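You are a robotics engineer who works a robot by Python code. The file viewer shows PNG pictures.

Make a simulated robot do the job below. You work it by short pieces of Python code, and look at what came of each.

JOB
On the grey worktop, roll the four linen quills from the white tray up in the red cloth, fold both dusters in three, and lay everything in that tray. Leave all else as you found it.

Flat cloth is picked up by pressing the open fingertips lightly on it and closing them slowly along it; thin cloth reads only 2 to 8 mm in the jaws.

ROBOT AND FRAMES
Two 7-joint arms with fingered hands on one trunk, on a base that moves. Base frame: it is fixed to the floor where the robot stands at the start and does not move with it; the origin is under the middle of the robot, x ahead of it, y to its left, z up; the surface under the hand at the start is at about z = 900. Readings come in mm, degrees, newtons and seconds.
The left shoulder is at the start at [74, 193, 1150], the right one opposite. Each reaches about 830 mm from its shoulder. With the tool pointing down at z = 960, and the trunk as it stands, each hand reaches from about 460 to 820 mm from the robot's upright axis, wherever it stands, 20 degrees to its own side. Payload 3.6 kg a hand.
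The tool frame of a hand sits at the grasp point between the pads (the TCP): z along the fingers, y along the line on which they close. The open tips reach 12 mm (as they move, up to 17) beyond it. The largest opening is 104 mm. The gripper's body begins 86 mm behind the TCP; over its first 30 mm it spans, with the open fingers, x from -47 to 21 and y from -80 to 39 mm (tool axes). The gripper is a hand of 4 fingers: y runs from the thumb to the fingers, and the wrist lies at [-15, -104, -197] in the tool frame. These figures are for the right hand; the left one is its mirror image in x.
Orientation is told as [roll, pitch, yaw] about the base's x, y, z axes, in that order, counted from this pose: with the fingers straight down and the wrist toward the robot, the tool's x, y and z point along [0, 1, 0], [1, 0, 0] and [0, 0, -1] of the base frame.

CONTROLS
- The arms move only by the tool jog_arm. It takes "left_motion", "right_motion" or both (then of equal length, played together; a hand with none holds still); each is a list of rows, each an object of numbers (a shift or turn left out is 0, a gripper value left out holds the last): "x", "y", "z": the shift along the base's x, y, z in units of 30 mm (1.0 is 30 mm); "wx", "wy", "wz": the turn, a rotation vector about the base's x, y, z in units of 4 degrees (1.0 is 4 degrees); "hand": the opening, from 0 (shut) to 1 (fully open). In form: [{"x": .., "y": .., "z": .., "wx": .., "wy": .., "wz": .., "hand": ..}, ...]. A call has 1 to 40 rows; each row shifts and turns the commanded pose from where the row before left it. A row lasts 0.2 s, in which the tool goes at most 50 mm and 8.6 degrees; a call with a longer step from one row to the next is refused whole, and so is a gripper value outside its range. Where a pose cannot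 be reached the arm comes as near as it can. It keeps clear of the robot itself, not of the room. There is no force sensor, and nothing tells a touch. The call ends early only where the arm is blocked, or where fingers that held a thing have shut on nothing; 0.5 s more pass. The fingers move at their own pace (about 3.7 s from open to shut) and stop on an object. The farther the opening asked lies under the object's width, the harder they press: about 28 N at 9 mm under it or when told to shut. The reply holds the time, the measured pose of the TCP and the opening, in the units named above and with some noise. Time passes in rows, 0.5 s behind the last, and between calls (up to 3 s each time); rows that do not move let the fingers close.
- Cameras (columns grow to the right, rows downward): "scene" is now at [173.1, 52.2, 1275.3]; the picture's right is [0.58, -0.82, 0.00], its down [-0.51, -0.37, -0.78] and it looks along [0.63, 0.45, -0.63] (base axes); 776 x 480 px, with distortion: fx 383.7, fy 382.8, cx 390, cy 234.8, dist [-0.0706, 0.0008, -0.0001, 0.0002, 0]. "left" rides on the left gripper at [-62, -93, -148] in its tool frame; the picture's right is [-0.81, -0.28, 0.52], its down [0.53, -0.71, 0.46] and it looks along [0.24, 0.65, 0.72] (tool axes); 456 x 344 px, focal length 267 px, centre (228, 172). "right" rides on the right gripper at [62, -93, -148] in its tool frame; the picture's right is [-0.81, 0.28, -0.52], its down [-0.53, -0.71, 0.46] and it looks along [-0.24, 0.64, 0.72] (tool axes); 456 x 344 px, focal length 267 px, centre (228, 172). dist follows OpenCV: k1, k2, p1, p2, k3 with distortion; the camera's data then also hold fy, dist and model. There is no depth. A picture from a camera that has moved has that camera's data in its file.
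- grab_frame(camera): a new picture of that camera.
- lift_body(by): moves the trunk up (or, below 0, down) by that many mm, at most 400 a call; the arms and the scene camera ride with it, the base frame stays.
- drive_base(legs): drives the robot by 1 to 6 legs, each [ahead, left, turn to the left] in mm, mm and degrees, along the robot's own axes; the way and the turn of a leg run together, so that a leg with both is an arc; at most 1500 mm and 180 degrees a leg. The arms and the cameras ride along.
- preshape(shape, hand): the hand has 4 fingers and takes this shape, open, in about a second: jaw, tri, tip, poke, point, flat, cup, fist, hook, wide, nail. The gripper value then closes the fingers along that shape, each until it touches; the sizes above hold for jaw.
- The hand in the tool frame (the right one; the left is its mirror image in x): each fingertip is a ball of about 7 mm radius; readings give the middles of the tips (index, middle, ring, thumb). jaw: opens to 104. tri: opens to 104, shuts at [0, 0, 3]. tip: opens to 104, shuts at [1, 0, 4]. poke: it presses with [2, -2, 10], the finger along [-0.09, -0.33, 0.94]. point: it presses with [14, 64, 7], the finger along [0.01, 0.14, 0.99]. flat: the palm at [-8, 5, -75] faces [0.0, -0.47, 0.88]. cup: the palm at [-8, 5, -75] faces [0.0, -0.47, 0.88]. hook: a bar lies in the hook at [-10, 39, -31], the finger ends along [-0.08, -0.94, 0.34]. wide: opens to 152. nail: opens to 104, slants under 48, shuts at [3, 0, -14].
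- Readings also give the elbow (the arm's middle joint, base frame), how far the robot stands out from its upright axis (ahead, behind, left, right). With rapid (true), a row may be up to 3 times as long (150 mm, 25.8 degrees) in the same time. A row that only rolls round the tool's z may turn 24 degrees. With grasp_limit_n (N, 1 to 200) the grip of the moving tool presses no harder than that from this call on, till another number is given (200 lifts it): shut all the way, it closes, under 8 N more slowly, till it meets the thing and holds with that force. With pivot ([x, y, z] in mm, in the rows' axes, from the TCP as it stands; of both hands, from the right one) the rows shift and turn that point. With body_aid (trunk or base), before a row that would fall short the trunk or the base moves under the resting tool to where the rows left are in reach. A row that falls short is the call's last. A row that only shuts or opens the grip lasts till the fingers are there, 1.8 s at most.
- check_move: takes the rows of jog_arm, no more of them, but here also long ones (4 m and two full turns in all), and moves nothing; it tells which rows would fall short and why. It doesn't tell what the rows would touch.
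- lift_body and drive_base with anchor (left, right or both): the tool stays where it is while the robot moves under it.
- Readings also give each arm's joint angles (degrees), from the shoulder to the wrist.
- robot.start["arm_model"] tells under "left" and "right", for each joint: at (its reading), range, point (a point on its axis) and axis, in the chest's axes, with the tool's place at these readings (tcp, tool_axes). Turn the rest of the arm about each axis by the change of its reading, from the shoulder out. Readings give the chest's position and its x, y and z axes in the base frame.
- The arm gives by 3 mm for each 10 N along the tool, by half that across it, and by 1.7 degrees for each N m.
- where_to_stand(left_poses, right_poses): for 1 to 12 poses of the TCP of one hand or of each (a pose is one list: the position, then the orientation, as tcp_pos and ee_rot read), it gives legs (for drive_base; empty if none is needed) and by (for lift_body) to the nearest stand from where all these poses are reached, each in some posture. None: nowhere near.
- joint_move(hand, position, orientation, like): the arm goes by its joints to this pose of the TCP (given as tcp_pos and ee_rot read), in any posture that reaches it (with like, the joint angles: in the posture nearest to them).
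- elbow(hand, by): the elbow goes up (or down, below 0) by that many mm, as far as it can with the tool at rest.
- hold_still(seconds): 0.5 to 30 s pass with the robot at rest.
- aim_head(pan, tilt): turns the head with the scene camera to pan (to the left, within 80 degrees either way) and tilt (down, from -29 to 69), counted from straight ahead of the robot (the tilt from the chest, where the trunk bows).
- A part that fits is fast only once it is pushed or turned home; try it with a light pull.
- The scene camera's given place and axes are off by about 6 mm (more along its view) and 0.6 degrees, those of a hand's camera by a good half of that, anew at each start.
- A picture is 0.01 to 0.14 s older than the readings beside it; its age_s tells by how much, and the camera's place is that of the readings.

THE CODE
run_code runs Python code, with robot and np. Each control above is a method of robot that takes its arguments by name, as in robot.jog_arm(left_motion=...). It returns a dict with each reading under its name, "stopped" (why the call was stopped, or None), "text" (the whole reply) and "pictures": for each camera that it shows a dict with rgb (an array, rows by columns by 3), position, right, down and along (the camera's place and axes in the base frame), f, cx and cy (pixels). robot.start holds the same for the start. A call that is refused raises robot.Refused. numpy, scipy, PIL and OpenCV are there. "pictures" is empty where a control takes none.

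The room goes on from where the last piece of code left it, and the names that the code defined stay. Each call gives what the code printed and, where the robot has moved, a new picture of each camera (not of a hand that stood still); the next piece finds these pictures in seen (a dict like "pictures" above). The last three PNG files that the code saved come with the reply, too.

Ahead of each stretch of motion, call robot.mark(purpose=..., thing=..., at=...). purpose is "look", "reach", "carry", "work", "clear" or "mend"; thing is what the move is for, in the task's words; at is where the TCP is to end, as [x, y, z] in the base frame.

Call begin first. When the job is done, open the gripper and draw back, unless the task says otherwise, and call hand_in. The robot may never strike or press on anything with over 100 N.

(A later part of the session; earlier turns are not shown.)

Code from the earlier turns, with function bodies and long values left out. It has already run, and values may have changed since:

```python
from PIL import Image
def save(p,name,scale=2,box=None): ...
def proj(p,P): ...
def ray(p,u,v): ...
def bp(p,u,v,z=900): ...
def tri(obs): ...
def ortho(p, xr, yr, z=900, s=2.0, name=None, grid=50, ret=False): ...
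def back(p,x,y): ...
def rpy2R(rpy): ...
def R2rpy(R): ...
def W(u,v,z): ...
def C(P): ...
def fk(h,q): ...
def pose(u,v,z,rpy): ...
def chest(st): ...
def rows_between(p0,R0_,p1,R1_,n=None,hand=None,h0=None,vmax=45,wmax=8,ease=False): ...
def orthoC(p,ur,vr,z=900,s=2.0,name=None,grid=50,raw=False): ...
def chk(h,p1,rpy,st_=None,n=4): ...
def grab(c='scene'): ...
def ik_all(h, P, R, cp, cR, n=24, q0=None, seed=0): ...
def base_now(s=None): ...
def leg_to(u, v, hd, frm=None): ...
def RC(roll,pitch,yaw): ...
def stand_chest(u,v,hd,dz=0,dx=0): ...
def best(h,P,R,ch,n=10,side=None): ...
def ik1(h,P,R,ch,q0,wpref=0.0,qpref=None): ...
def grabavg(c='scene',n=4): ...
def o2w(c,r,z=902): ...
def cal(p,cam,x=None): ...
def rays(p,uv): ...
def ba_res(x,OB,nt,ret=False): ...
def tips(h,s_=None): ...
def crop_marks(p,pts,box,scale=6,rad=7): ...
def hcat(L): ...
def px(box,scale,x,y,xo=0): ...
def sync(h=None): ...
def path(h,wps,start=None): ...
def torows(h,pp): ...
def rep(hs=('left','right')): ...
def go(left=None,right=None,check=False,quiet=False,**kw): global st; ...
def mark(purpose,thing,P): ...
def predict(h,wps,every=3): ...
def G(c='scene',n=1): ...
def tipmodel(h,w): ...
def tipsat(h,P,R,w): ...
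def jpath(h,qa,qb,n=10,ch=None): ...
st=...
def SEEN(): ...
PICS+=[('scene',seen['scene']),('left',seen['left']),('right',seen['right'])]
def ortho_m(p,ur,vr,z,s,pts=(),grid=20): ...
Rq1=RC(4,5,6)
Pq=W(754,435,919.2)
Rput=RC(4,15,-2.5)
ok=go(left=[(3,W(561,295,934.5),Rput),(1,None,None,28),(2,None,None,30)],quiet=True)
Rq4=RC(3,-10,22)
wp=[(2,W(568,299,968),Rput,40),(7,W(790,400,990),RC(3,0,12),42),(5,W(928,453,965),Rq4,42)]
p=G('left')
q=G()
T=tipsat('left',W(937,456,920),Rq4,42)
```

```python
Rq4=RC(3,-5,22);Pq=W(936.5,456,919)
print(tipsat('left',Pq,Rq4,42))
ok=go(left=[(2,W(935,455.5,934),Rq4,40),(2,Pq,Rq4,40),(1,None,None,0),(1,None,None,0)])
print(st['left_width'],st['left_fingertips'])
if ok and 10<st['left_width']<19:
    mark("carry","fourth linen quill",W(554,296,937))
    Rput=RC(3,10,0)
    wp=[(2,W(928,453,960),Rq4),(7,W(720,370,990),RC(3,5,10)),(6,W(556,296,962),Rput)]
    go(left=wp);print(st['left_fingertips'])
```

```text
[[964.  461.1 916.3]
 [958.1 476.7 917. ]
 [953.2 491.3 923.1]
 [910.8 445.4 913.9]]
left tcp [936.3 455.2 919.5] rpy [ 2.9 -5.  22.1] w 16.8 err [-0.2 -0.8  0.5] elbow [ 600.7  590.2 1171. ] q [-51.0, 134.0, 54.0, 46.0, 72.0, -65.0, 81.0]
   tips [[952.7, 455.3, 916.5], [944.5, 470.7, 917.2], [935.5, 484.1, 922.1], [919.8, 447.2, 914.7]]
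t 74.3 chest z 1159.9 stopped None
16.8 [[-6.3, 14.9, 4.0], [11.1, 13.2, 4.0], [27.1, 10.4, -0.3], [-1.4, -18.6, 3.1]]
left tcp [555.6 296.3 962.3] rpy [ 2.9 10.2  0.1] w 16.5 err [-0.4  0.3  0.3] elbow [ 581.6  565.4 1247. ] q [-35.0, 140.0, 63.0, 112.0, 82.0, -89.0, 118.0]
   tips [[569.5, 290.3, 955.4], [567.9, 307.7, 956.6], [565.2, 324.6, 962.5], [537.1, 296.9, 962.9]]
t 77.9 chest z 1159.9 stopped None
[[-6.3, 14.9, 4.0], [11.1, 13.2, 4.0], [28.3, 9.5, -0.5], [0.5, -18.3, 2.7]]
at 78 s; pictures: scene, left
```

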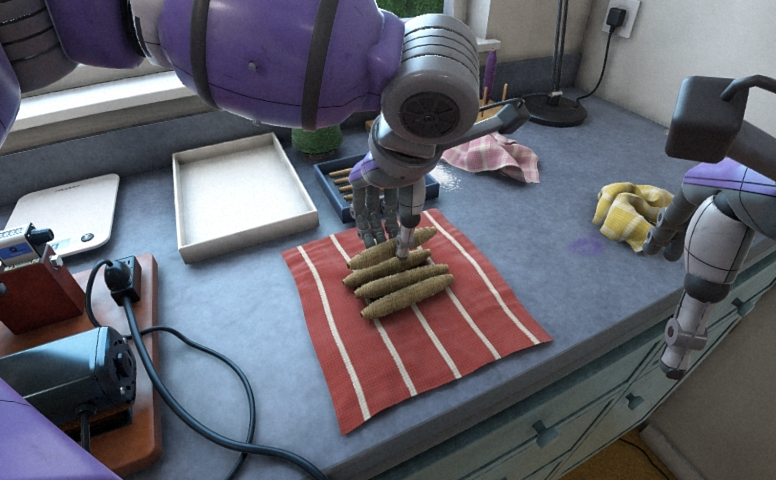

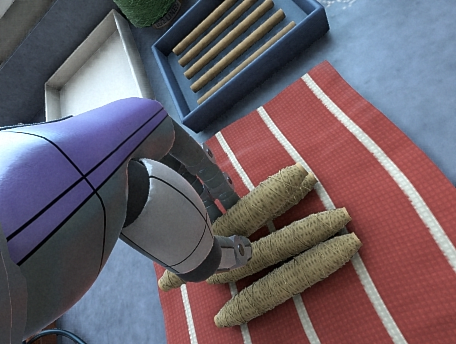

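```python
Rput=RC(3,4,-1)
ok=go(left=[(3,W(554,296,940.5),Rput),(1,None,None,28),(2,None,None,32)],quiet=True)
mark("clear","fourth linen quill",W(520,380,1070))
if ok: go(left=[(2,W(554,298,975),Rput,45),(7,W(520,390,1075),RC(0,0,-40),60)])
```

```text
left tcp [ 519.9  389.8 1075.4] rpy [  0.1  -0.2 -40.1] w 58.1 err [-0.1 -0.2  0.4] elbow [ 570.9  730.5 1251. ] q [-12.0, 113.0, 68.0, 140.0, 82.0, -85.0, 81.0]
   tips [[544.3, 361.3, 1071.6], [555.2, 374.5, 1071.2], [565.9, 387.4, 1075.7], [490.8, 413.9, 1072.3]]
t 82.4 chest z 1159.1 stopped None
at 82 s; pictures: scene, left
```

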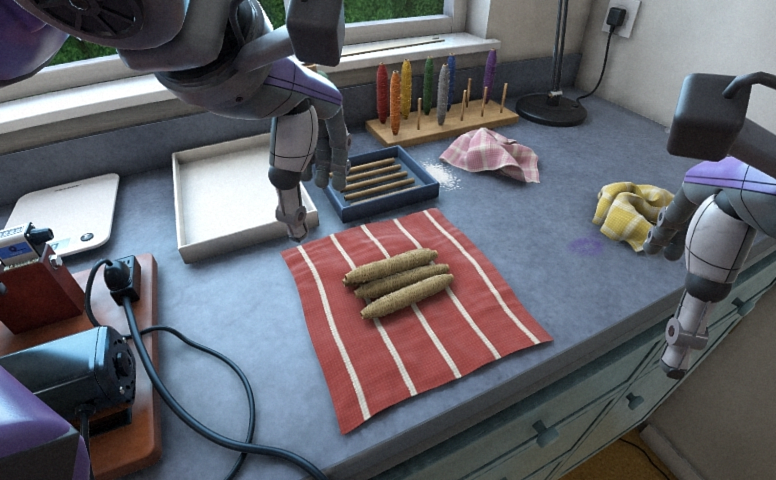

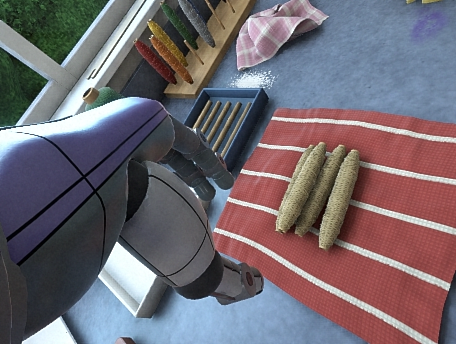

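```python
P_=SEEN();PICS+=[('scene',seen['scene']),('left',seen['left'])];S5=P_['scene'];L5=P_['left']
mark("reach","red cloth",W(335,507,1075))
legs=[leg_to(-78,485,-22),leg_to(-72,297,0,frm=(-78,485,-22))]
def sim_legs(legs,n=6):
    u,v,h=base_now()
    for l in legs:
        for i in range(n*10):
            h+=l[2]/n/20;a=np.radians(h);u+=(l[0]*np.cos(a)-l[1]*np.sin(a))/n/10;v+=(l[0]*np.sin(a)+l[1]*np.cos(a))/n/10;h+=l[2]/n/20
            if i%10==9: print(round(u),round(v),round(h),'pedal',round(np.hypot(max(160-u,0,u-300),max(237-v,0,v-332))),end=' | ')
    print()
sim_legs(legs)
```

```text
66 560 -45 pedal 246 | 35 549 -41 pedal 251 | 5 537 -36 pedal 257 | -24 522 -31 pedal 265 | -52 505 -27 pedal 273 | -78 485 -22 pedal 283 | -82 454 -18 pedal 271 | -84 422 -15 pedal 260 | -84 391 -11 pedal 251 | -82 359 -7 pedal 244 | -78 328 -4 pedal 238 | -72 297 0 pedal 232 |
at 82 s; pictures: none, as the robot has not moved
```

```python
st=robot.drive_base(legs=legs);print(st['stopped'],base_now());sync()
st=robot.aim_head(pan=0,tilt=46);sync();rep()
q0=np.array(st['left_joint angles'],float);ch=chest(st)
for P,R in [(W(430,400,1040),RC(0,0,-12)),(W(400,480,1070),RC(0,0,-12))]:
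    qb,e,pts,mg=ik1('left',P,R,ch,np.array([140,40,-87,133,100,-93,88.]));print(qb.round(),e)
    jpath('left',q0,qb)
```

```text
None (-68.7, 290.3, 0.7)
left tcp [ 334.   510.1 1075.2] rpy [ 0.1 -0.1 10.7] w 58.1 err [0. 0. 0.] elbow [ 102.9  765.4 1251. ] q [-12.0, 113.0, 68.0, 140.0, 82.0, -85.0, 81.0]
   tips [[371.5, 511.0, 1071.4], [368.1, 527.8, 1071.0], [364.9, 544.3, 1075.4], [296.9, 502.8, 1072.1]]
right tcp [ 361.   229.9 1059.9] rpy [0.  0.  0.8] w 103.6 err [0. 0. 0.] elbow [ 249.1  -75.9 1240. ] q [140.0, 41.0, -87.0, 133.0, -105.0, 93.0, -88.0]
   tips [[419.3, 237.1, 1056.2], [420.7, 220.1, 1056.8], [419.8, 202.4, 1059.9], [301.9, 228.9, 1057.7]]
t 87.5 chest z 1159.1 stopped None
[136.  48. -92. 121.  72. -76.  64.] 0.0022812043104027853
0.0 tcp [ 333.9  510.2 1075.2] elb [ 102.9  765.1 1251.2] wr [ 228.3  505.1 1272.3] rpy [ 0. -0. 11.]
0.1 tcp [ 338.7  558.9 1079.1] elb [  62.7  780.5 1239.6] wr [ 230.3  547.  1274.4] rpy [-2. -1. 19.]
0.2 tcp [ 340.2  592.4 1074.2] elb [  34.3  791.7 1213.6] wr [ 230.2  585.9 1268.9] rpy [-7.  0. 24.]
0.3 tcp [ 344.3  606.2 1061.9] elb [  22.1  798.1 1179.3] wr [ 233.1  615.1 1255.8] rpy [-13.   3.  27.]
0.4 tcp [ 354.6  598.8 1047.1] elb [  28.2  799.  1144.2] wr [ 242.8  629.2 1238.5] rpy [-18.   5.  25.]
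0.5 tcp [ 370.2  572.1 1035.3] elb [  51.1  794.4 1115.7] wr [ 260.4  625.5 1222.8] rpy [-22.   7.  21.]
0.6 tcp [ 387.3  531.2 1029.8] elb [  86.7  784.3 1100.4] wr [ 282.6  603.8 1213.7] rpy [-25.   7.  14.]
0.7 tcp [ 401.4  484.1 1029.9] elb [ 128.6  769.3 1102.7] wr [ 304.2  567.5 1213.4] rpy [-24.   6.   7.]
0.8 tcp [ 411.1  440.2 1032.7] elb [ 169.3  750.  1123.8] wr [ 320.   522.2 1219.8] rpy [-20.   4.  -1.]
0.9 tcp [ 419.   409.4 1035.5] elb [ 201.5  727.3 1162.1] wr [ 328.2  475.8 1229. ] rpy [-11.   2.  -8.]
1.0 tcp [ 430.  400. 1040.] elb [ 219.2  702.3 1213.7] wr [ 330.9  436.3 1237.3] rpy [ -0.   0. -12.]
[138.  64. -87. 126.  80. -78.  52.] 0.0037439160395711323
0.0 tcp [ 333.9  510.2 1075.2] elb [ 102.9  765.1 1251.2] wr [ 228.3  505.1 1272.3] rpy [ 0. -0. 11.]
0.1 tcp [ 335.5  554.  1081.7] elb [  65.9  777.4 1247.2] wr [ 227.9  539.3 1277.2] rpy [-0. -1. 16.]
0.2 tcp [ 333.9  586.5 1082. ] elb [  37.   787.3 1230.7] wr [ 225.6  572.6 1277.2] rpy [-3. -1. 21.]
0.3 tcp [ 333.6  604.4 1076.3] elb [  20.   794.5 1205.9] wr [ 224.5  600.3 1271.5] rpy [-7.  1. 22.]
0.4 tcp [ 337.6  606.6 1067.3] elb [  17.   798.5 1178.2] wr [ 227.8  618.5 1261.9] rpy [-11.   2.  21.]
0.5 tcp [ 346.5  594.5 1058.9] elb [  27.7  799.1 1153.6] wr [ 237.   624.8 1251.6] rpy [-14.   3.  18.]
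0.6 tcp [ 358.6  571.1 1054. ] elb [  49.6  796.2 1137.3] wr [ 251.3  618.3 1244.5] rpy [-16.   3.  13.]
0.7 tcp [ 371.2  541.6 1053.6] elb [  78.5  790.1 1133.2] wr [ 267.7  600.5 1243. ] rpy [-16.   2.   6.]
0.8 tcp [ 382.1  512.2 1056.8] elb [ 108.9  781.  1143.4] wr [ 282.9  574.4 1247.4] rpy [-14.   1.  -1.]
0.9 tcp [ 391.3  489.6 1062.3] elb [ 135.   769.5 1167.7] wr [ 294.2  544.5 1256.2] rpy [-8.  0. -7.]
1.0 tcp [ 400.  480. 1070.] elb [ 151.7  756.1 1203.8] wr [ 300.9  516.3 1267.3] rpy [ -0.   0. -12.]
at 88 s; pictures: scene, right, left
```

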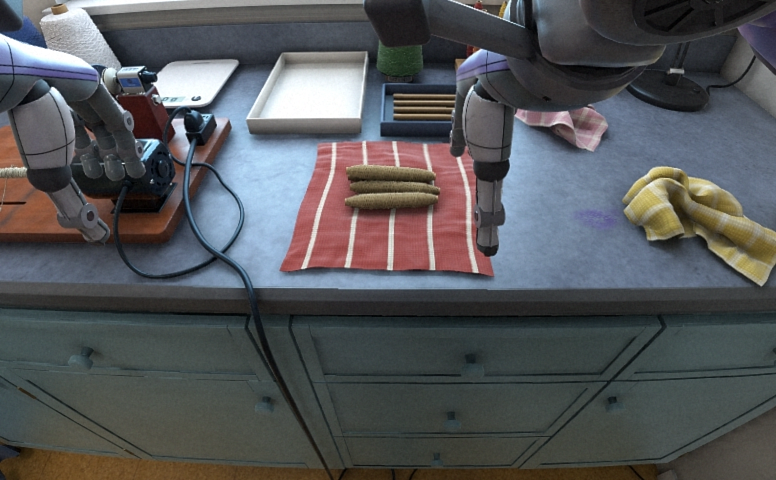

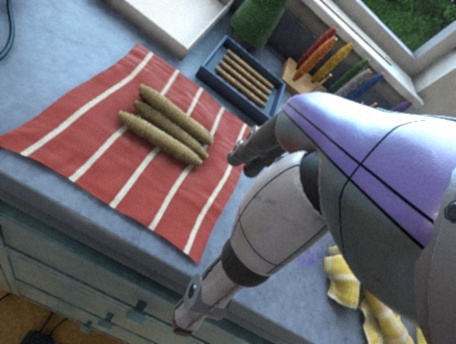

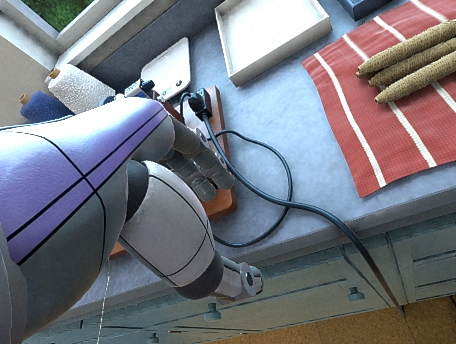

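```python
P_=SEEN();PICS+=[('scene',seen['scene']),('left',seen['left']),('right',seen['right'])];S6=P_['scene'];R6=P_['right']
qb,e,pts,mg=ik1('left',W(415,430,1055),RC(0,0,-10),ch,np.array([140,40,-87,133,100,-93,88.]));print(qb.round())
mark("reach","red cloth",W(430,389,911))
st=robot.joint_move(hand='left',position=[float(a) for a in W(415,430,1055)],orientation=[0,0,1.0],like=[float(a) for a in qb])
sync();rep(['left'])
RL=RC(0,-2,-8);RR=RC(0,-2,8)
ok=go(left=[(6,W(431,387,945),RL,38),(4,W(431,387,925),RL,38)],right=[(6,W(424,207,950),RR,38),(4,W(427,207,925),RR,38)])
```

```text
[138.  54. -90. 125.  75. -78.  63.]
left tcp [ 414.8  429.4 1055.1] rpy [  0.    0.2 -10.2] w 58.1 err [0. 0. 0.] elbow [ 199.7  723.2 1203. ] q [134.0, 53.0, -85.0, 124.0, 74.0, -80.0, 62.0]
   tips [[450.1, 416.9, 1051.1], [452.9, 433.8, 1050.7], [455.8, 450.3, 1055.1], [377.5, 435.9, 1052.2]]
t 92.4 chest z 1158.9 stopped None
left tcp [430.8 387.2 925. ] rpy [ 0.1 -2.3 -7.8] w 37.0 err [-0.2  0.2  0. ] elbow [ 237.5  692.4 1142. ] q [119.0, 46.0, -95.0, 125.0, 48.0, -75.0, 78.0]
   tips [[455.7, 378.3, 922.5], [457.8, 394.1, 922.2], [461.7, 410.7, 926.9], [404.9, 390.7, 921.5]]
right tcp [426.9 206.7 924.6] rpy [ 0.1 -2.   7.8] w 38.9 err [-0.1 -0.3 -0.4] elbow [ 246.3 -100.8 1156. ] q [123.0, 46.0, -100.0, 127.0, -131.0, 74.0, -98.0]
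   tips [[451.4, 216.5, 921.8], [454.6, 200.2, 921.1], [456.8, 183.4, 924.9], [400.2, 203.5, 920.9]]
t 94.6 chest z 1157.2 stopped None
at 95 s; pictures: scene, right, left
```

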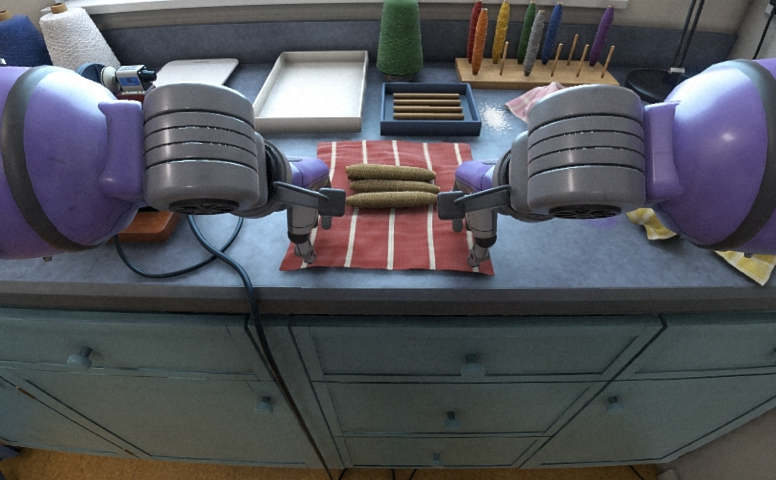

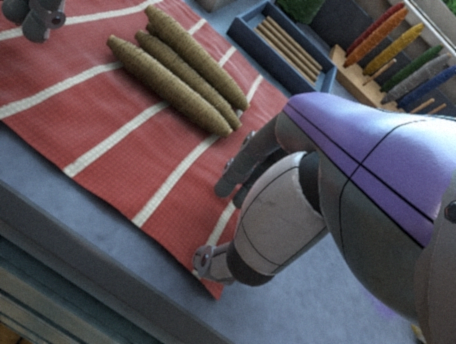

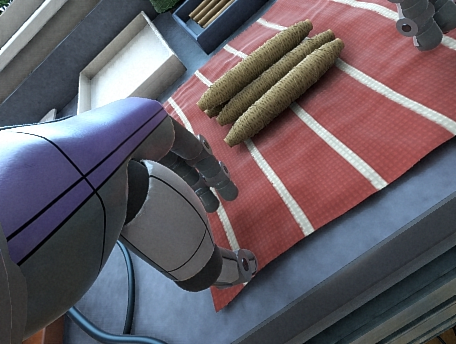

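```python
P_=SEEN();PICS+=[('scene',seen['scene']),('left',seen['left']),('right',seen['right'])]
T=np.r_[C(tips('left')),C(tips('right'))]
Image.fromarray(hcat([ortho_m(P_[c],(360,600),(150,450),904,2.2,T) for c in ('left','scene','right')])).save('o1.png')
mark("reach","red cloth",W(431,387,913))
go(left=[(3,W(431,387,913),RL)],right=[(3,W(427,207,913),RR)])
```

```text
left tcp [431.2 387.4 913.7] rpy [ 0.2 -2.3 -7.8] w 37.0 err [0.2 0.4 0.7] elbow [ 237.5  692.4 1139. ] q [118.0, 45.0, -97.0, 125.0, 46.0, -74.0, 79.0]
   tips [[456.2, 378.5, 911.2], [458.3, 394.3, 910.9], [462.2, 411.0, 915.6], [405.4, 390.9, 910.2]]
right tcp [426.8 206.8 913.4] rpy [ 0.1 -1.9  7.8] w 38.9 err [-0.2 -0.2  0.4] elbow [ 246.5  -99.9 1150. ] q [121.0, 46.0, -100.0, 126.0, -134.0, 73.0, -98.0]
   tips [[451.3, 216.5, 910.6], [454.5, 200.3, 909.9], [456.7, 183.4, 913.6], [400.1, 203.5, 909.7]]
t 95.6 chest z 1158.6 stopped None
at 96 s; pictures: scene, right, left, o1.png
```

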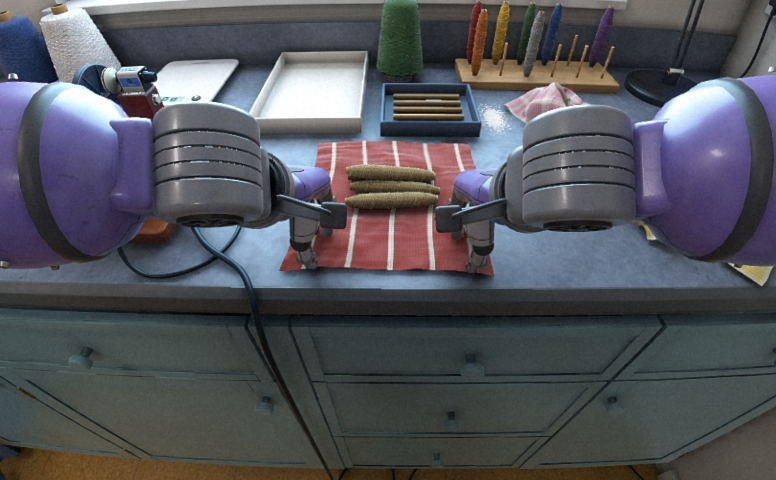

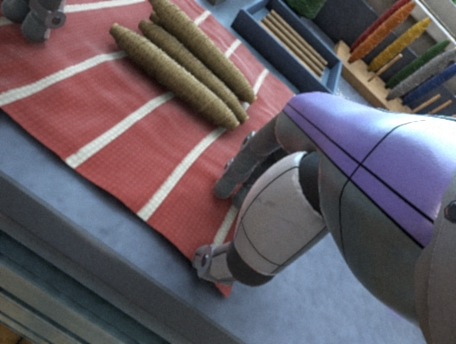

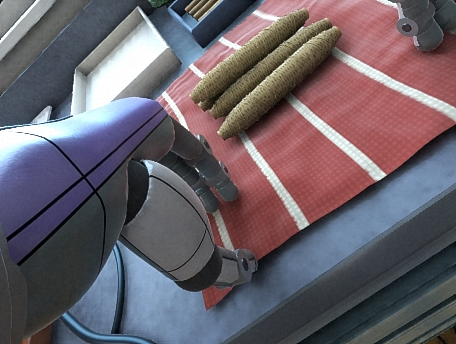

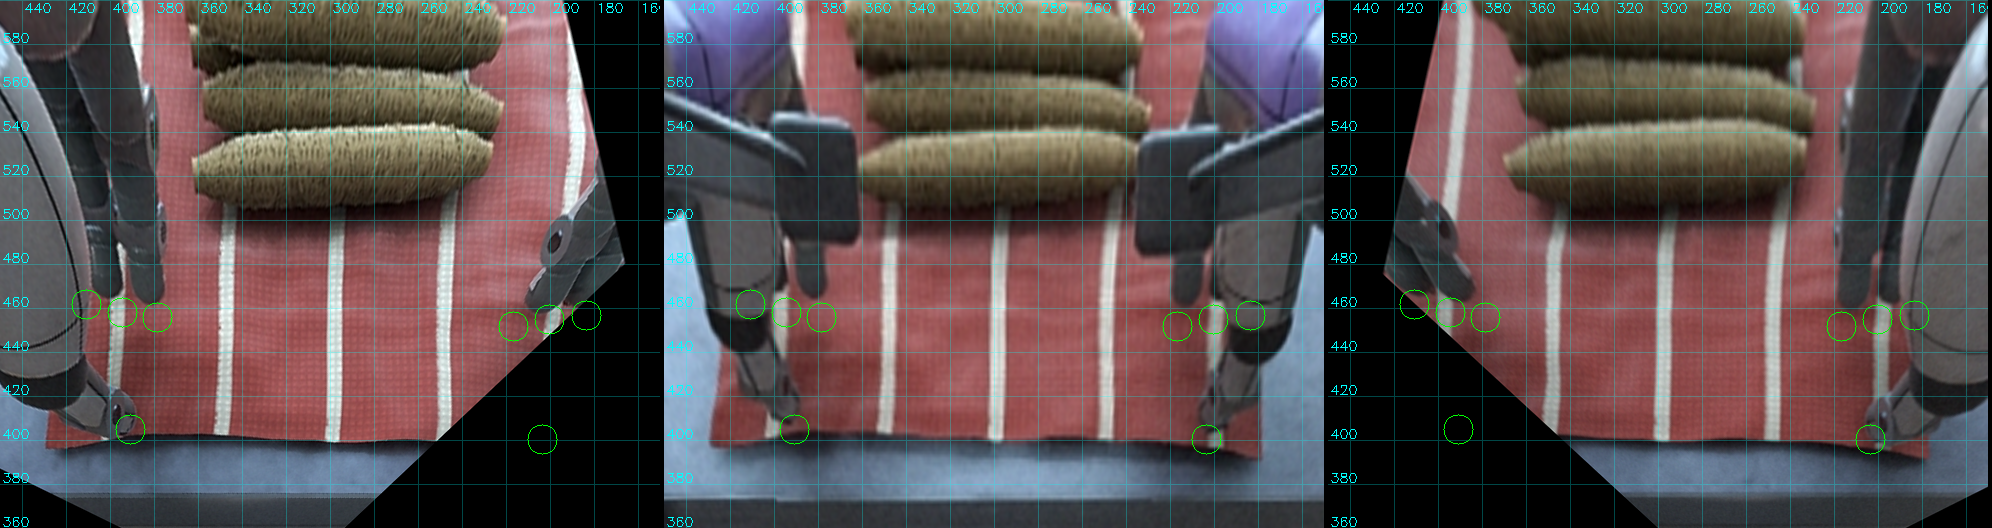

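```python
mark("work","red cloth",W(431,387,911.5))
def closing(ws=(34,30,26,22,18,14)): return [(1,None,None,w) for w in ws]+[(1,None,None,0),(1,None,None,0)]
go(left=[(1,W(431,387,911.5),RL)]+closing(),right=[(1,W(427,207,911.5),RR)]+closing(),grasp_limit_n=18)
def zoom(c,P,half=60,scale=6,p=None,marks=()):
    p=p or G(c,2);uv=proj(p,P);H,Wd=p['rgb'].shape[:2]
    x0=int(np.clip(uv[0]-half,0,Wd-2*half));y0=int(np.clip(uv[1]-half,0,H-2*half))
    return crop_marks(p,marks,np.array([x0,y0,x0+2*half,y0+2*half]),scale)
def show(*ims,name='z.png'): Image.fromarray(hcat(list(ims))).save(name)
show(zoom('left',st['left_tcp_pos'],80,5),zoom('right',st['right_tcp_pos'],80,5))
```

```text
left tcp [430.7 387.4 913.1] rpy [ 0.2 -2.2 -7.8] w 0.0 err [-0.3  0.4  1.6] elbow [ 238.5  692.2 1139. ] q [118.0, 45.0, -97.0, 125.0, 46.0, -74.0, 79.0]
   tips [[436.3, 385.7, 908.5], [434.2, 398.0, 908.9], [435.0, 415.0, 912.2], [428.6, 389.1, 909.2]]
right tcp [426.7 207.  911.8] rpy [ 0.1 -2.   7.8] w 4.3 err [-0.3 -0.   0.3] elbow [ 246.5  -99.9 1149. ] q [121.0, 46.0, -101.0, 126.0, -134.0, 73.0, -98.0]
   tips [[435.8, 213.3, 908.0], [435.4, 197.0, 908.7], [435.3, 181.4, 910.9], [426.0, 207.4, 911.4]]
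t 99.8 chest z 1158.5 stopped stopped in row 9 (left hand): the held thing left the tool; the commanded pose is now the measured one
STOPPED stopped in row 9 (left hand): the held thing left the tool; the commanded pose is now the measured one
at 101 s; pictures: scene, right, left, z.png
```

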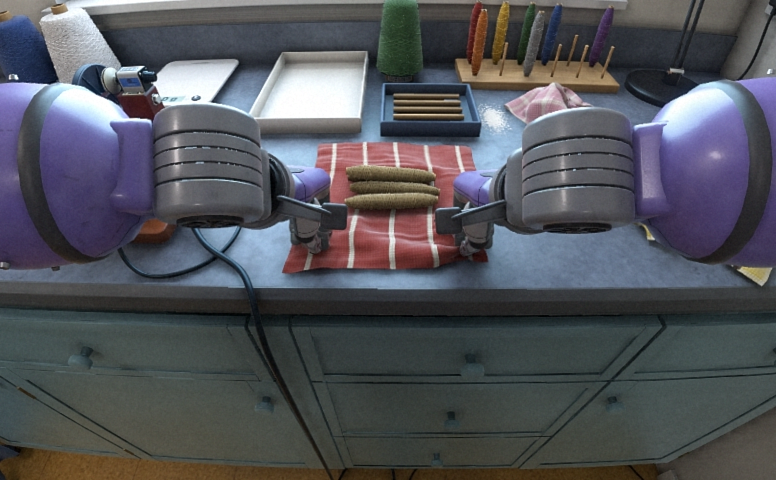

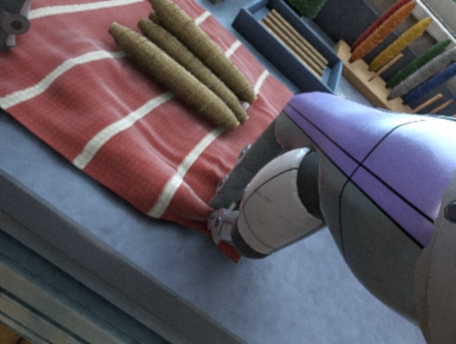

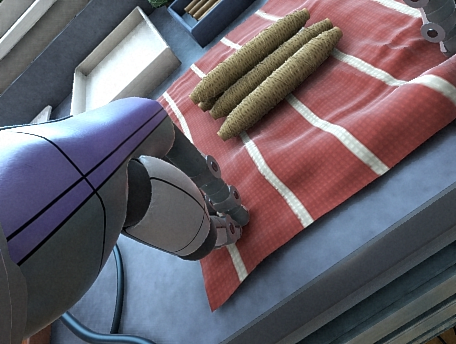

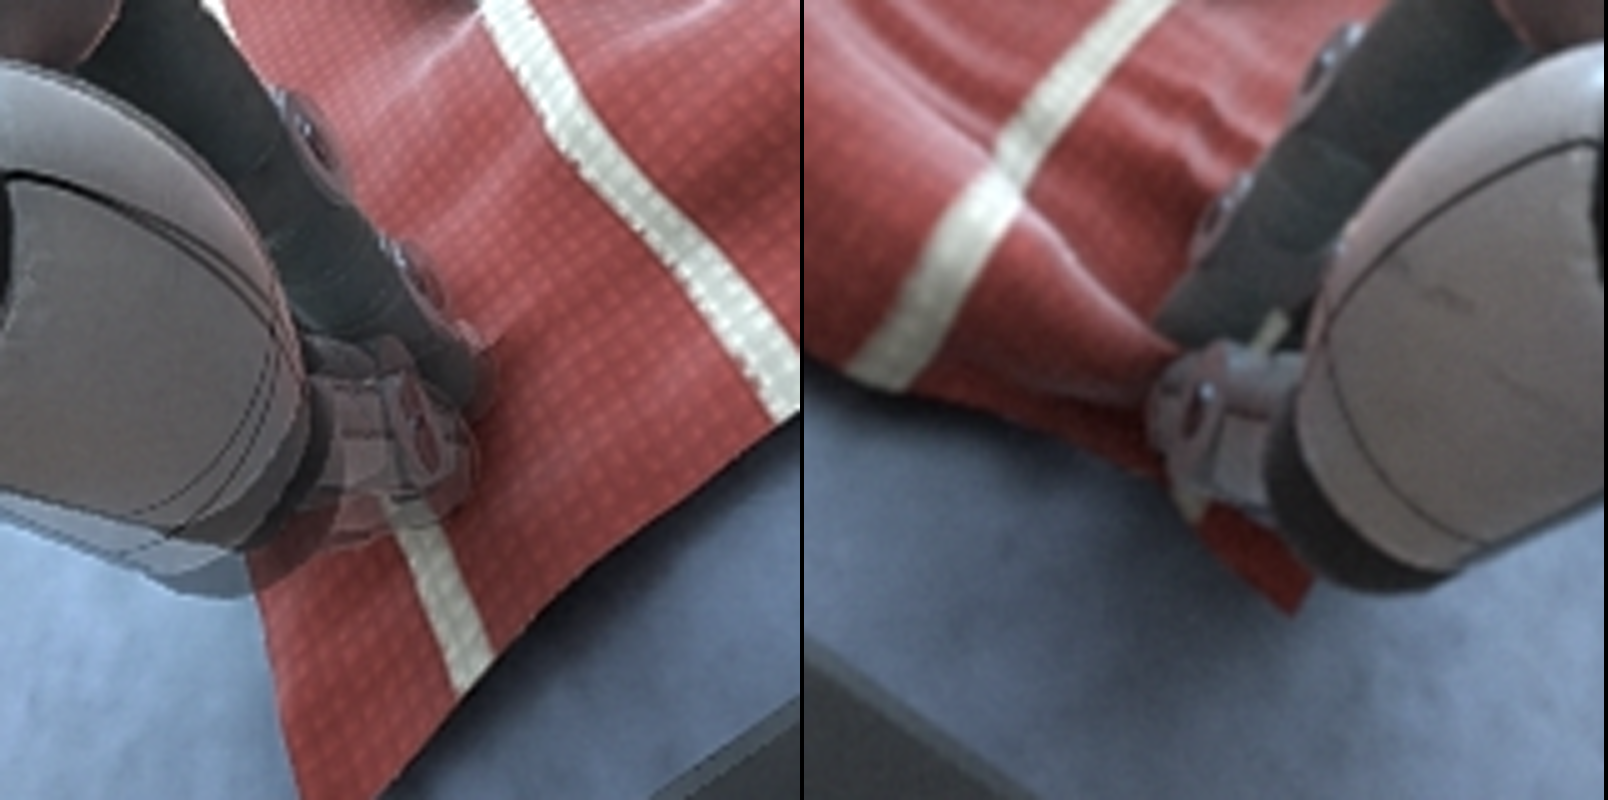

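```python
pl=G('left');ps=G('scene');pr=G('right')
r_=robot.grab_frame(camera='left');print({k:r_[k] for k in r_ if 'width' in k or 'tips' in k or k=='t' or 'tcp' in k})
T=np.r_[C(tips('left')),C(tips('right'))]
show(*[ortho_m(p,(360,600),(150,450),903,2.2,T) for p in (pl,ps,pr)])
```

```text
{}
at 101 s; pictures: z.png
```

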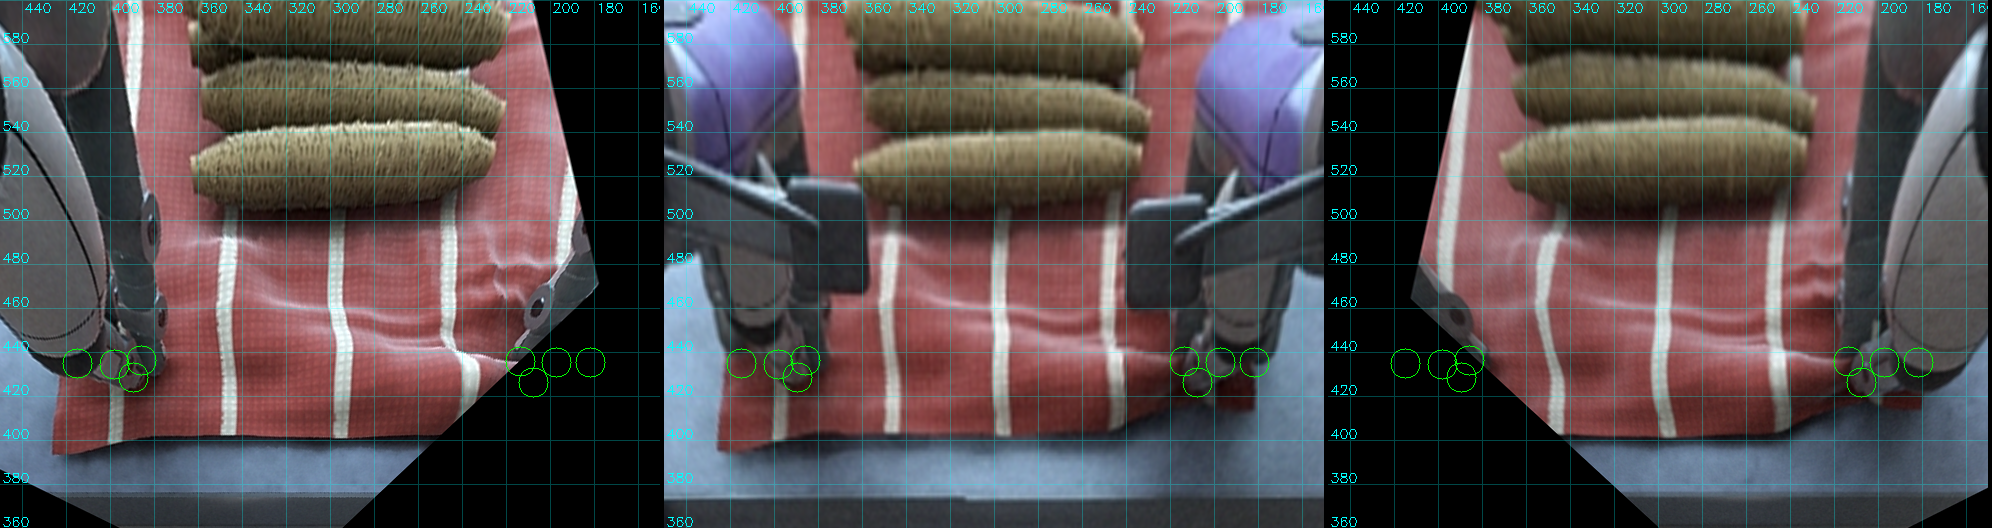

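```python
mark("mend","red cloth",W(436,387,910))
RL=RC(0,-1,-8)
go(left=[(1,W(432,387,921),RL,42),(7,W(436,387,921),RL,42),(2,W(436,387,910),RL,42)])
go(left=[(1,None,None,w) for w in (39,36,33,30,27,24,21)])
show(zoom('left',st['left_tcp_pos'],80,5,p=G('left')),zoom('right',st['left_tcp_pos'],80,5,p=G('right')))
```

```text
left tcp [436.  386.7 912.9] rpy [ 0.  -1.3 -7.8] w 42.9 err [-0.  -0.3  2.9] elbow [ 240.   689.9 1138. ] q [118.0, 45.0, -96.0, 123.0, 48.0, -73.0, 77.0]
   tips [[462.5, 376.5, 909.8], [465.6, 393.3, 909.1], [468.7, 410.9, 914.0], [407.3, 390.8, 910.4]]
t 103.5 chest z 1158.6 stopped None
left tcp [436.5 386.3 911.5] rpy [ 0.  -1.2 -7.8] w 15.5 err [ 0.5 -0.7  1.5] elbow [ 239.9  688.9 1137. ] q [118.0, 45.0, -96.0, 122.0, 48.0, -73.0, 77.0]
   tips [[448.0, 378.7, 909.1], [452.0, 394.6, 909.2], [452.1, 412.2, 912.4], [427.3, 386.1, 910.8]]
t 106.5 chest z 1158.6 stopped None
at 106 s; pictures: scene, left, z.png
```

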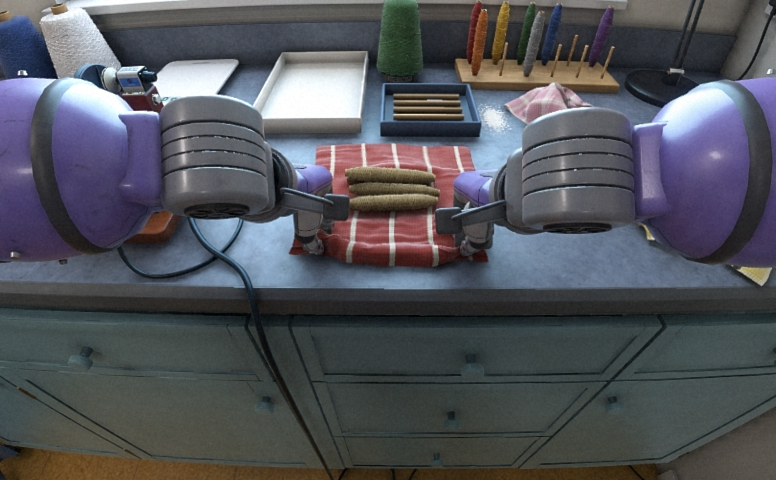

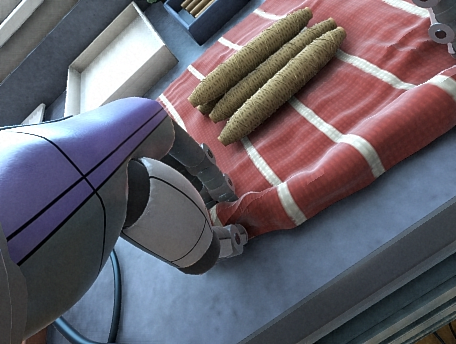

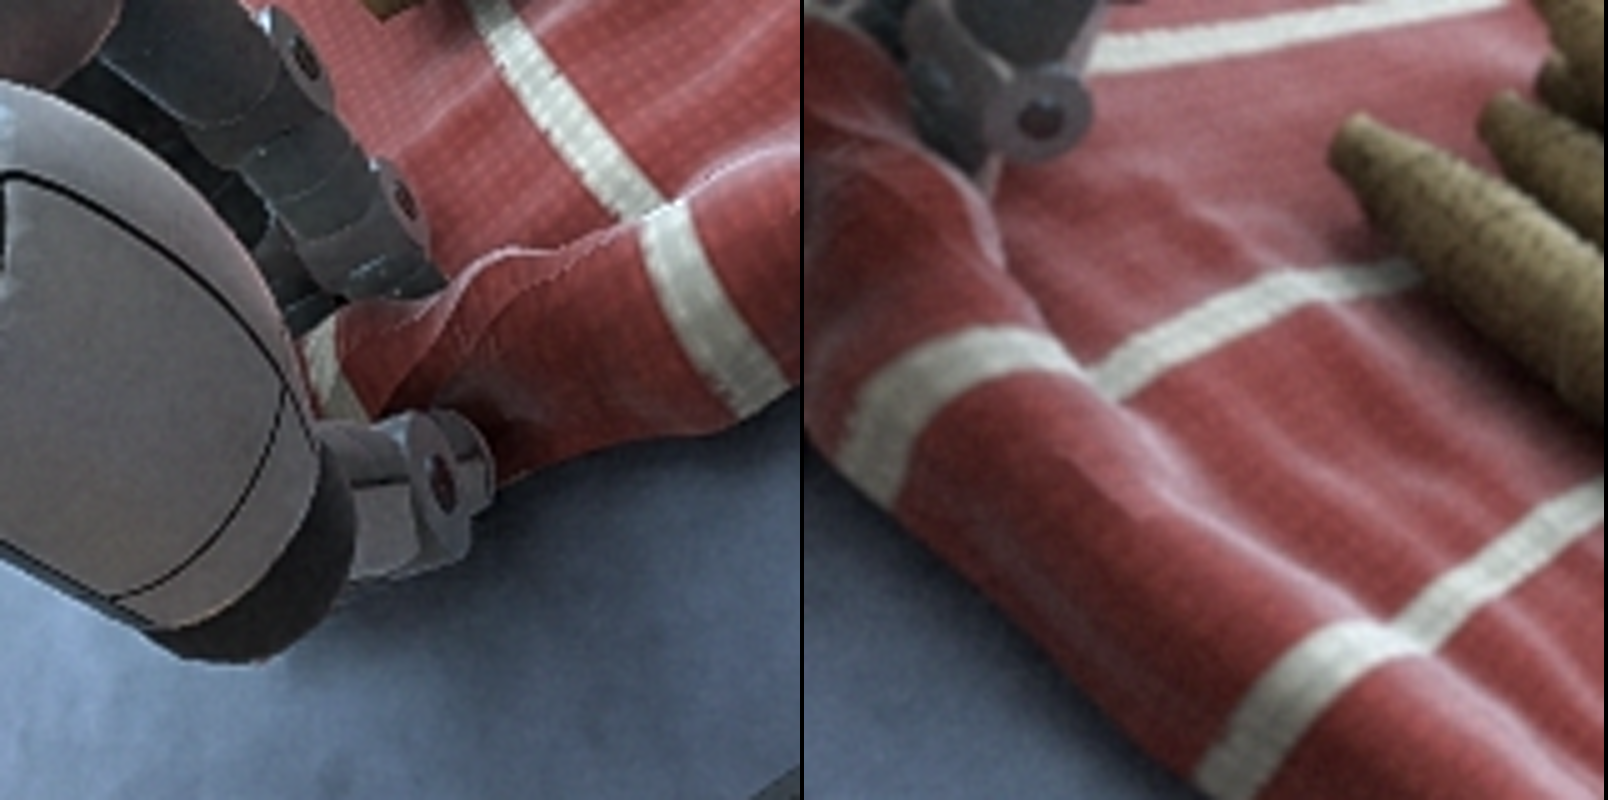

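```python
ok=go(left=[(1,None,None,14),(1,None,None,0),(1,None,None,0)],right=[(3,None,None,0)])
if ok and st['left_width']>1.5:
    mark("work","red cloth",W(490,387,965))
    go(left=[(3,W(445,387,935),RC(0,6,-8)),(3,W(468,387,958),RC(0,14,-8)),(3,W(492,387,966),RC(0,22,-8))],
       right=[(3,W(437,207,935),RC(0,6,8)),(3,W(464,207,960),RC(0,14,8)),(3,W(490,207,968),RC(0,22,8))])
```

```text
left tcp [436.3 386.6 911.1] rpy [-0.1 -1.1 -7.8] w 9.9 err [ 0.3 -0.4  1.1] elbow [ 239.9  688.9 1137. ] q [118.0, 45.0, -96.0, 122.0, 48.0, -73.0, 77.0]
   tips [[446.1, 378.4, 908.1], [447.7, 395.7, 909.9], [449.1, 413.2, 910.8], [434.2, 387.1, 912.2]]
right tcp [426.6 206.9 911.9] rpy [ 0.1 -2.   7.8] w 4.3 err [-0.1 -0.1  0.1] elbow [ 246.5  -99.9 1149. ] q [121.0, 46.0, -101.0, 126.0, -134.0, 73.0, -98.0]
   tips [[435.7, 213.2, 908.1], [435.3, 196.9, 908.8], [434.1, 180.7, 911.2], [425.9, 207.3, 911.5]]
t 107.6 chest z 1158.5 stopped None
left tcp [492.4 385.7 966.3] rpy [-0.4 22.  -8. ] w 6.9 err [ 0.4 -1.3  0.3] elbow [ 282.2  623.6 1175. ] q [124.0, 30.0, -90.0, 86.0, 83.0, -82.0, 48.0]
   tips [[499.8, 378.1, 960.3], [501.2, 395.5, 960.3], [501.5, 412.2, 963.8], [489.8, 385.7, 966.6]]
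right tcp [489.9 207.1 967.5] rpy [ 0.2 22.1  8. ] w 4.3 err [-0.1  0.1 -0.5] elbow [ 286.5  -35.3 1185. ] q [127.0, 32.0, -94.0, 88.0, -95.0, 80.0, -130.0]
   tips [[496.6, 213.1, 960.1], [496.7, 196.9, 961.7], [496.8, 180.8, 965.2], [488.9, 207.3, 967.8]]
t 110.0 chest z 1160.4 stopped None
at 110 s; pictures: scene, right, left
```

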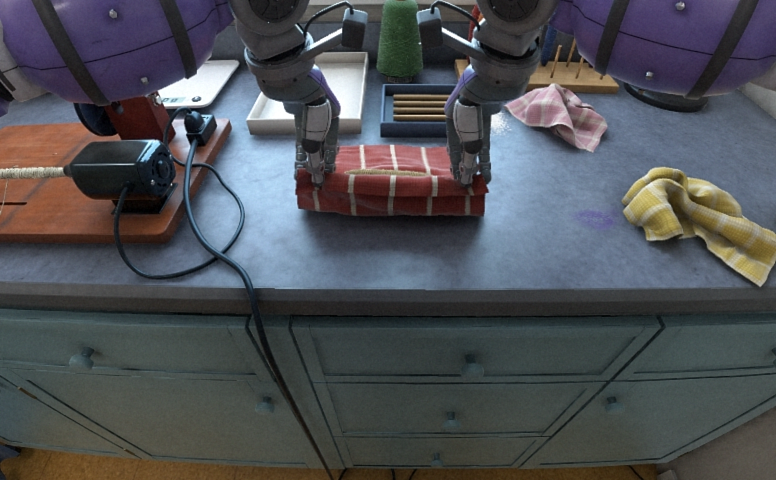

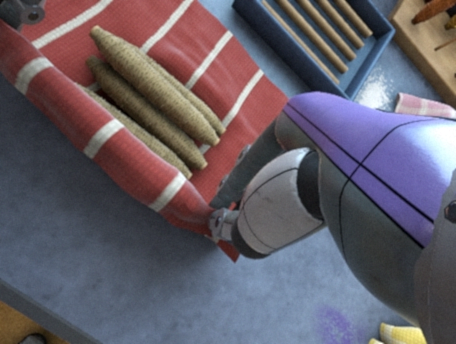

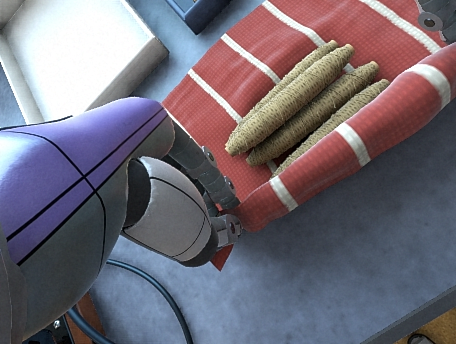

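```python
ps=G('scene',3)
show(crop_marks(ps,[],np.array([280,110,505,235]),7))
```

```text
at 111 s; pictures: z.png
```

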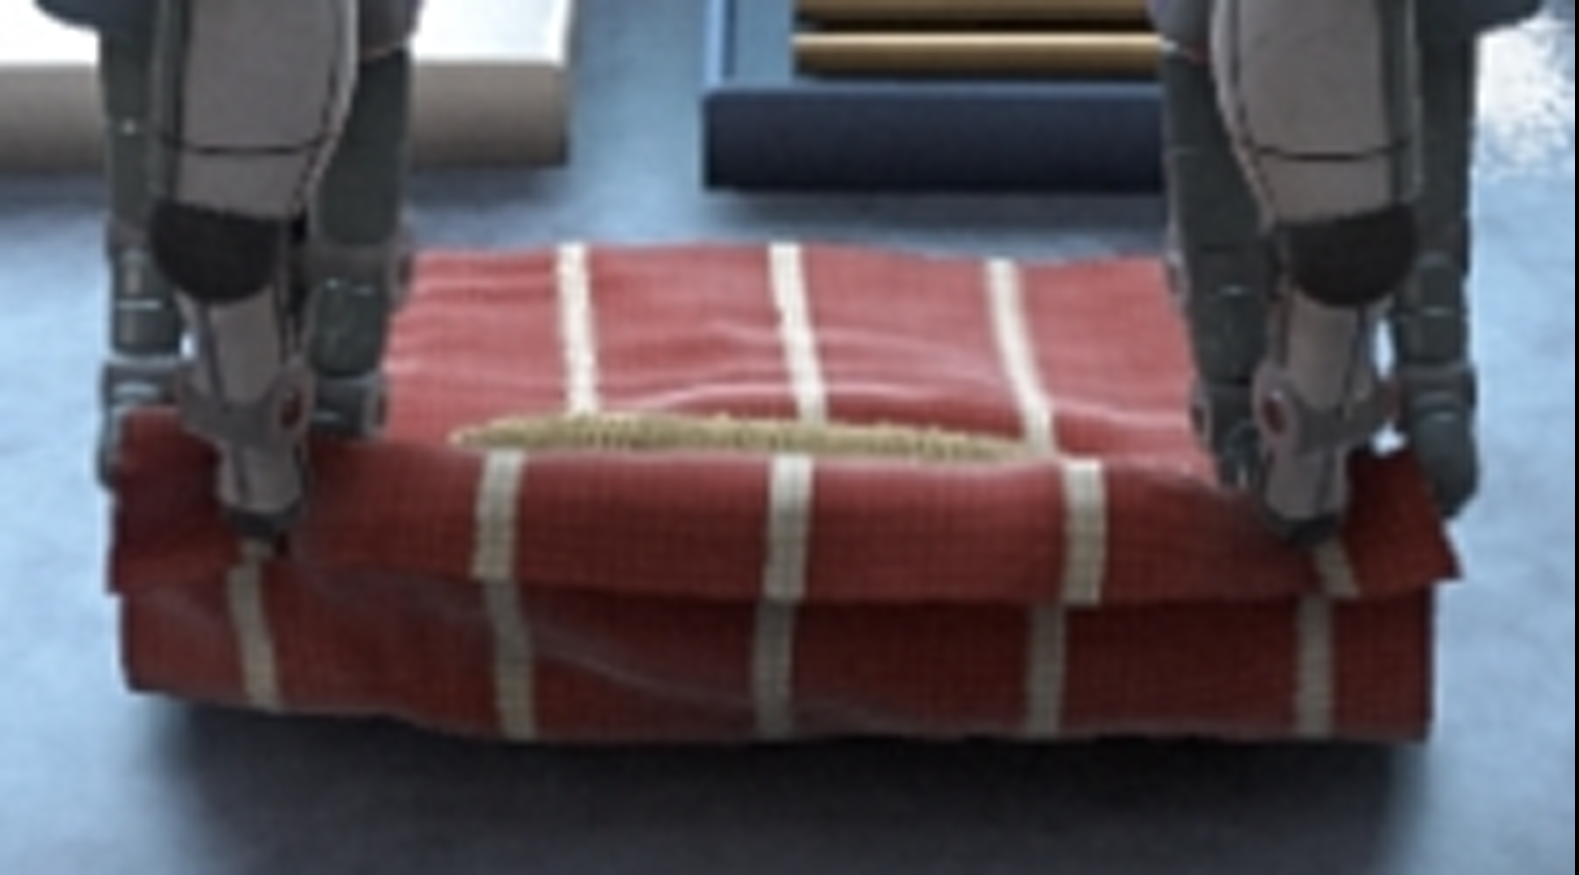

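```python
mark("work","red cloth",W(548,387,955))
go(left=[(3,W(520,387,963),RC(0,30,-8)),(3,W(548,387,955),RC(0,36,-8))],
   right=[(3,W(520,207,964),RC(0,30,8)),(3,W(549,207,955),RC(0,36,8))])
ps=G('scene',2)
show(crop_marks(ps,[],np.array([280,100,505,225]),7))
```

```text
left tcp [547.6 386.7 954.7] rpy [-0.1 35.8 -7.8] w 6.9 err [-0.4 -0.3 -0.3] elbow [ 313.   509.6 1164. ] q [122.0, 8.0, -90.0, 38.0, 90.0, -91.0, 21.0]
   tips [[553.4, 379.4, 946.8], [554.7, 396.7, 947.1], [555.9, 413.3, 951.1], [545.2, 386.6, 955.6]]
right tcp [549.  207.1 954.8] rpy [-0.2 35.7  7.8] w 4.3 err [-0.   0.1 -0.2] elbow [ 318.3   75.7 1169. ] q [123.0, 11.0, -93.0, 41.0, -86.0, 90.0, -157.0]
   tips [[553.7, 212.7, 945.8], [554.3, 196.6, 948.0], [555.3, 180.7, 952.0], [547.8, 208.3, 954.6]]
t 112.2 chest z 1160.5 stopped None
at 113 s; pictures: scene, right, left, z.png
```

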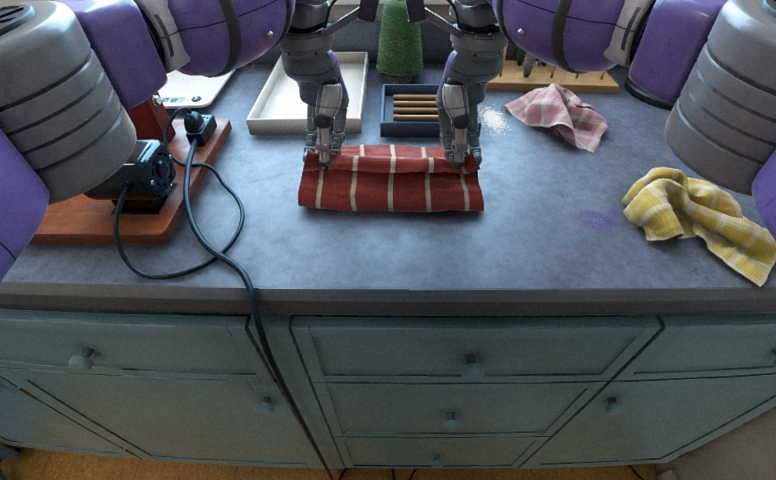

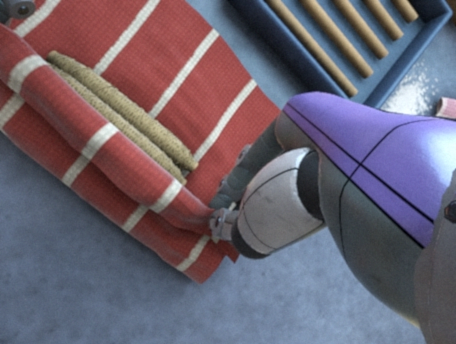

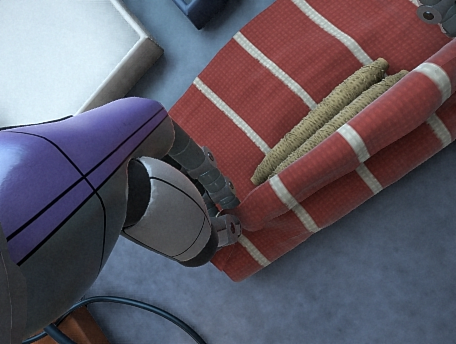

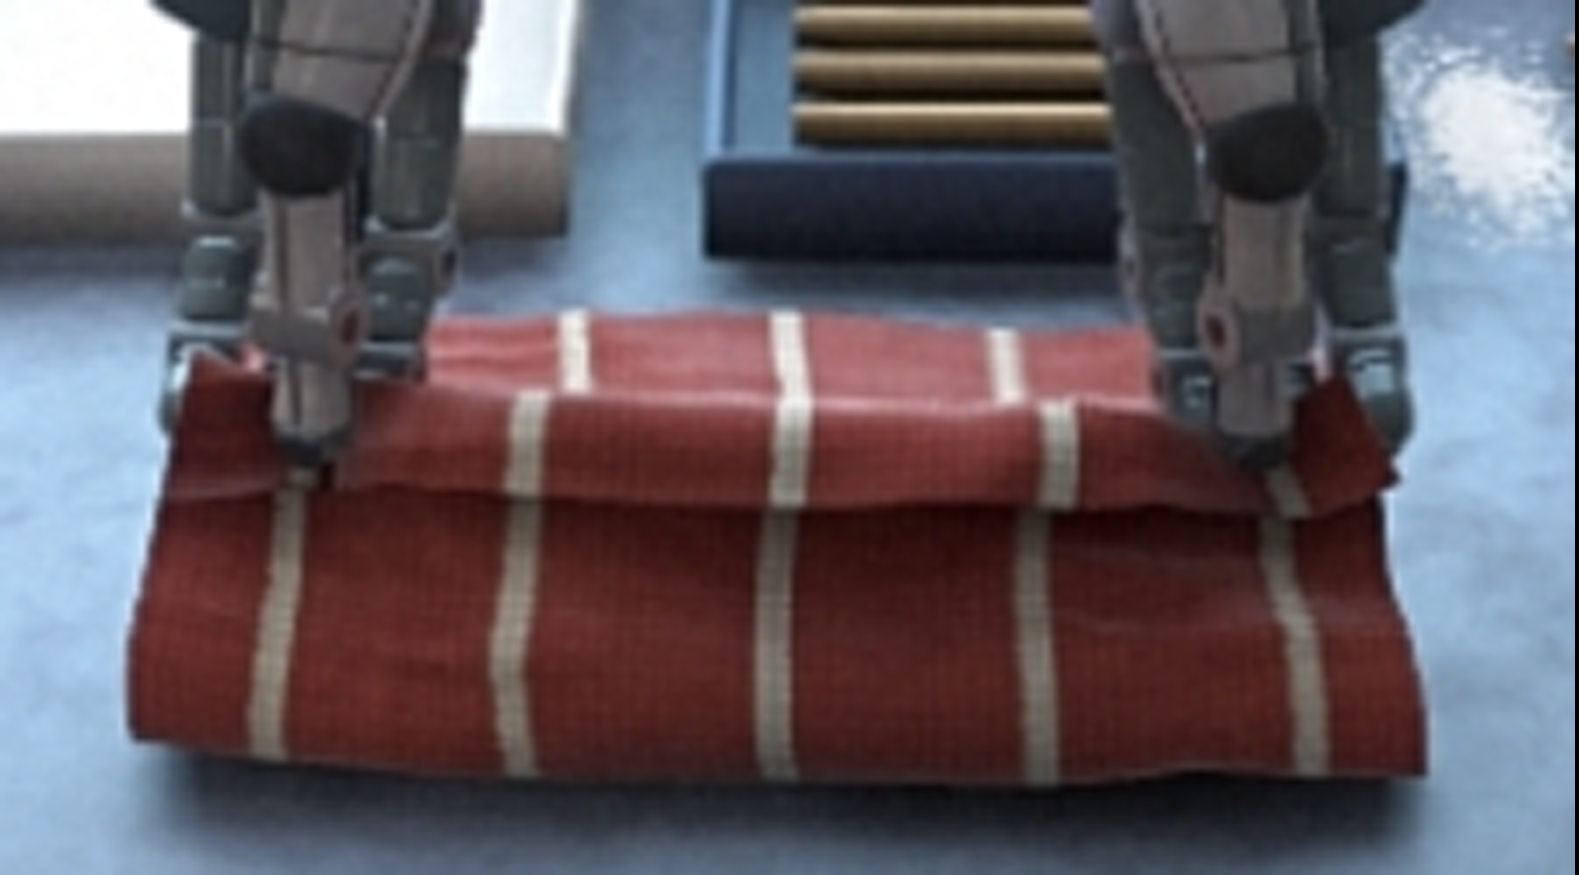

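```python
pl=G('left',2);pr=G('right',2)
show(crop_marks(pl,[],np.array([190,0,456,290]),3.5),crop_marks(pr,[],np.array([0,0,266,290]),3.5))
print('C left',C(tri([(pl,256,181),(pr,50,56)])[0]),'C right',C(tri([(pl,384,63),(pr,197,162)])[0]))
def sp(x,y,box=(280,100),s=7): return (box[0]+(x+.5)/s-.5,box[1]+(y+.5)/s-.5)
print('far hem',C(bp(ps,*sp(790,313),903)),'rear',C(bp(ps,*sp(775,778),908)))
```

```text
C left [560.6 361.9 916.1] C right [569.4 239.8 915.5]
far hem [667.1 297.1 903. ] rear [498.7 299.2 908. ]
at 113 s; pictures: z.png
```

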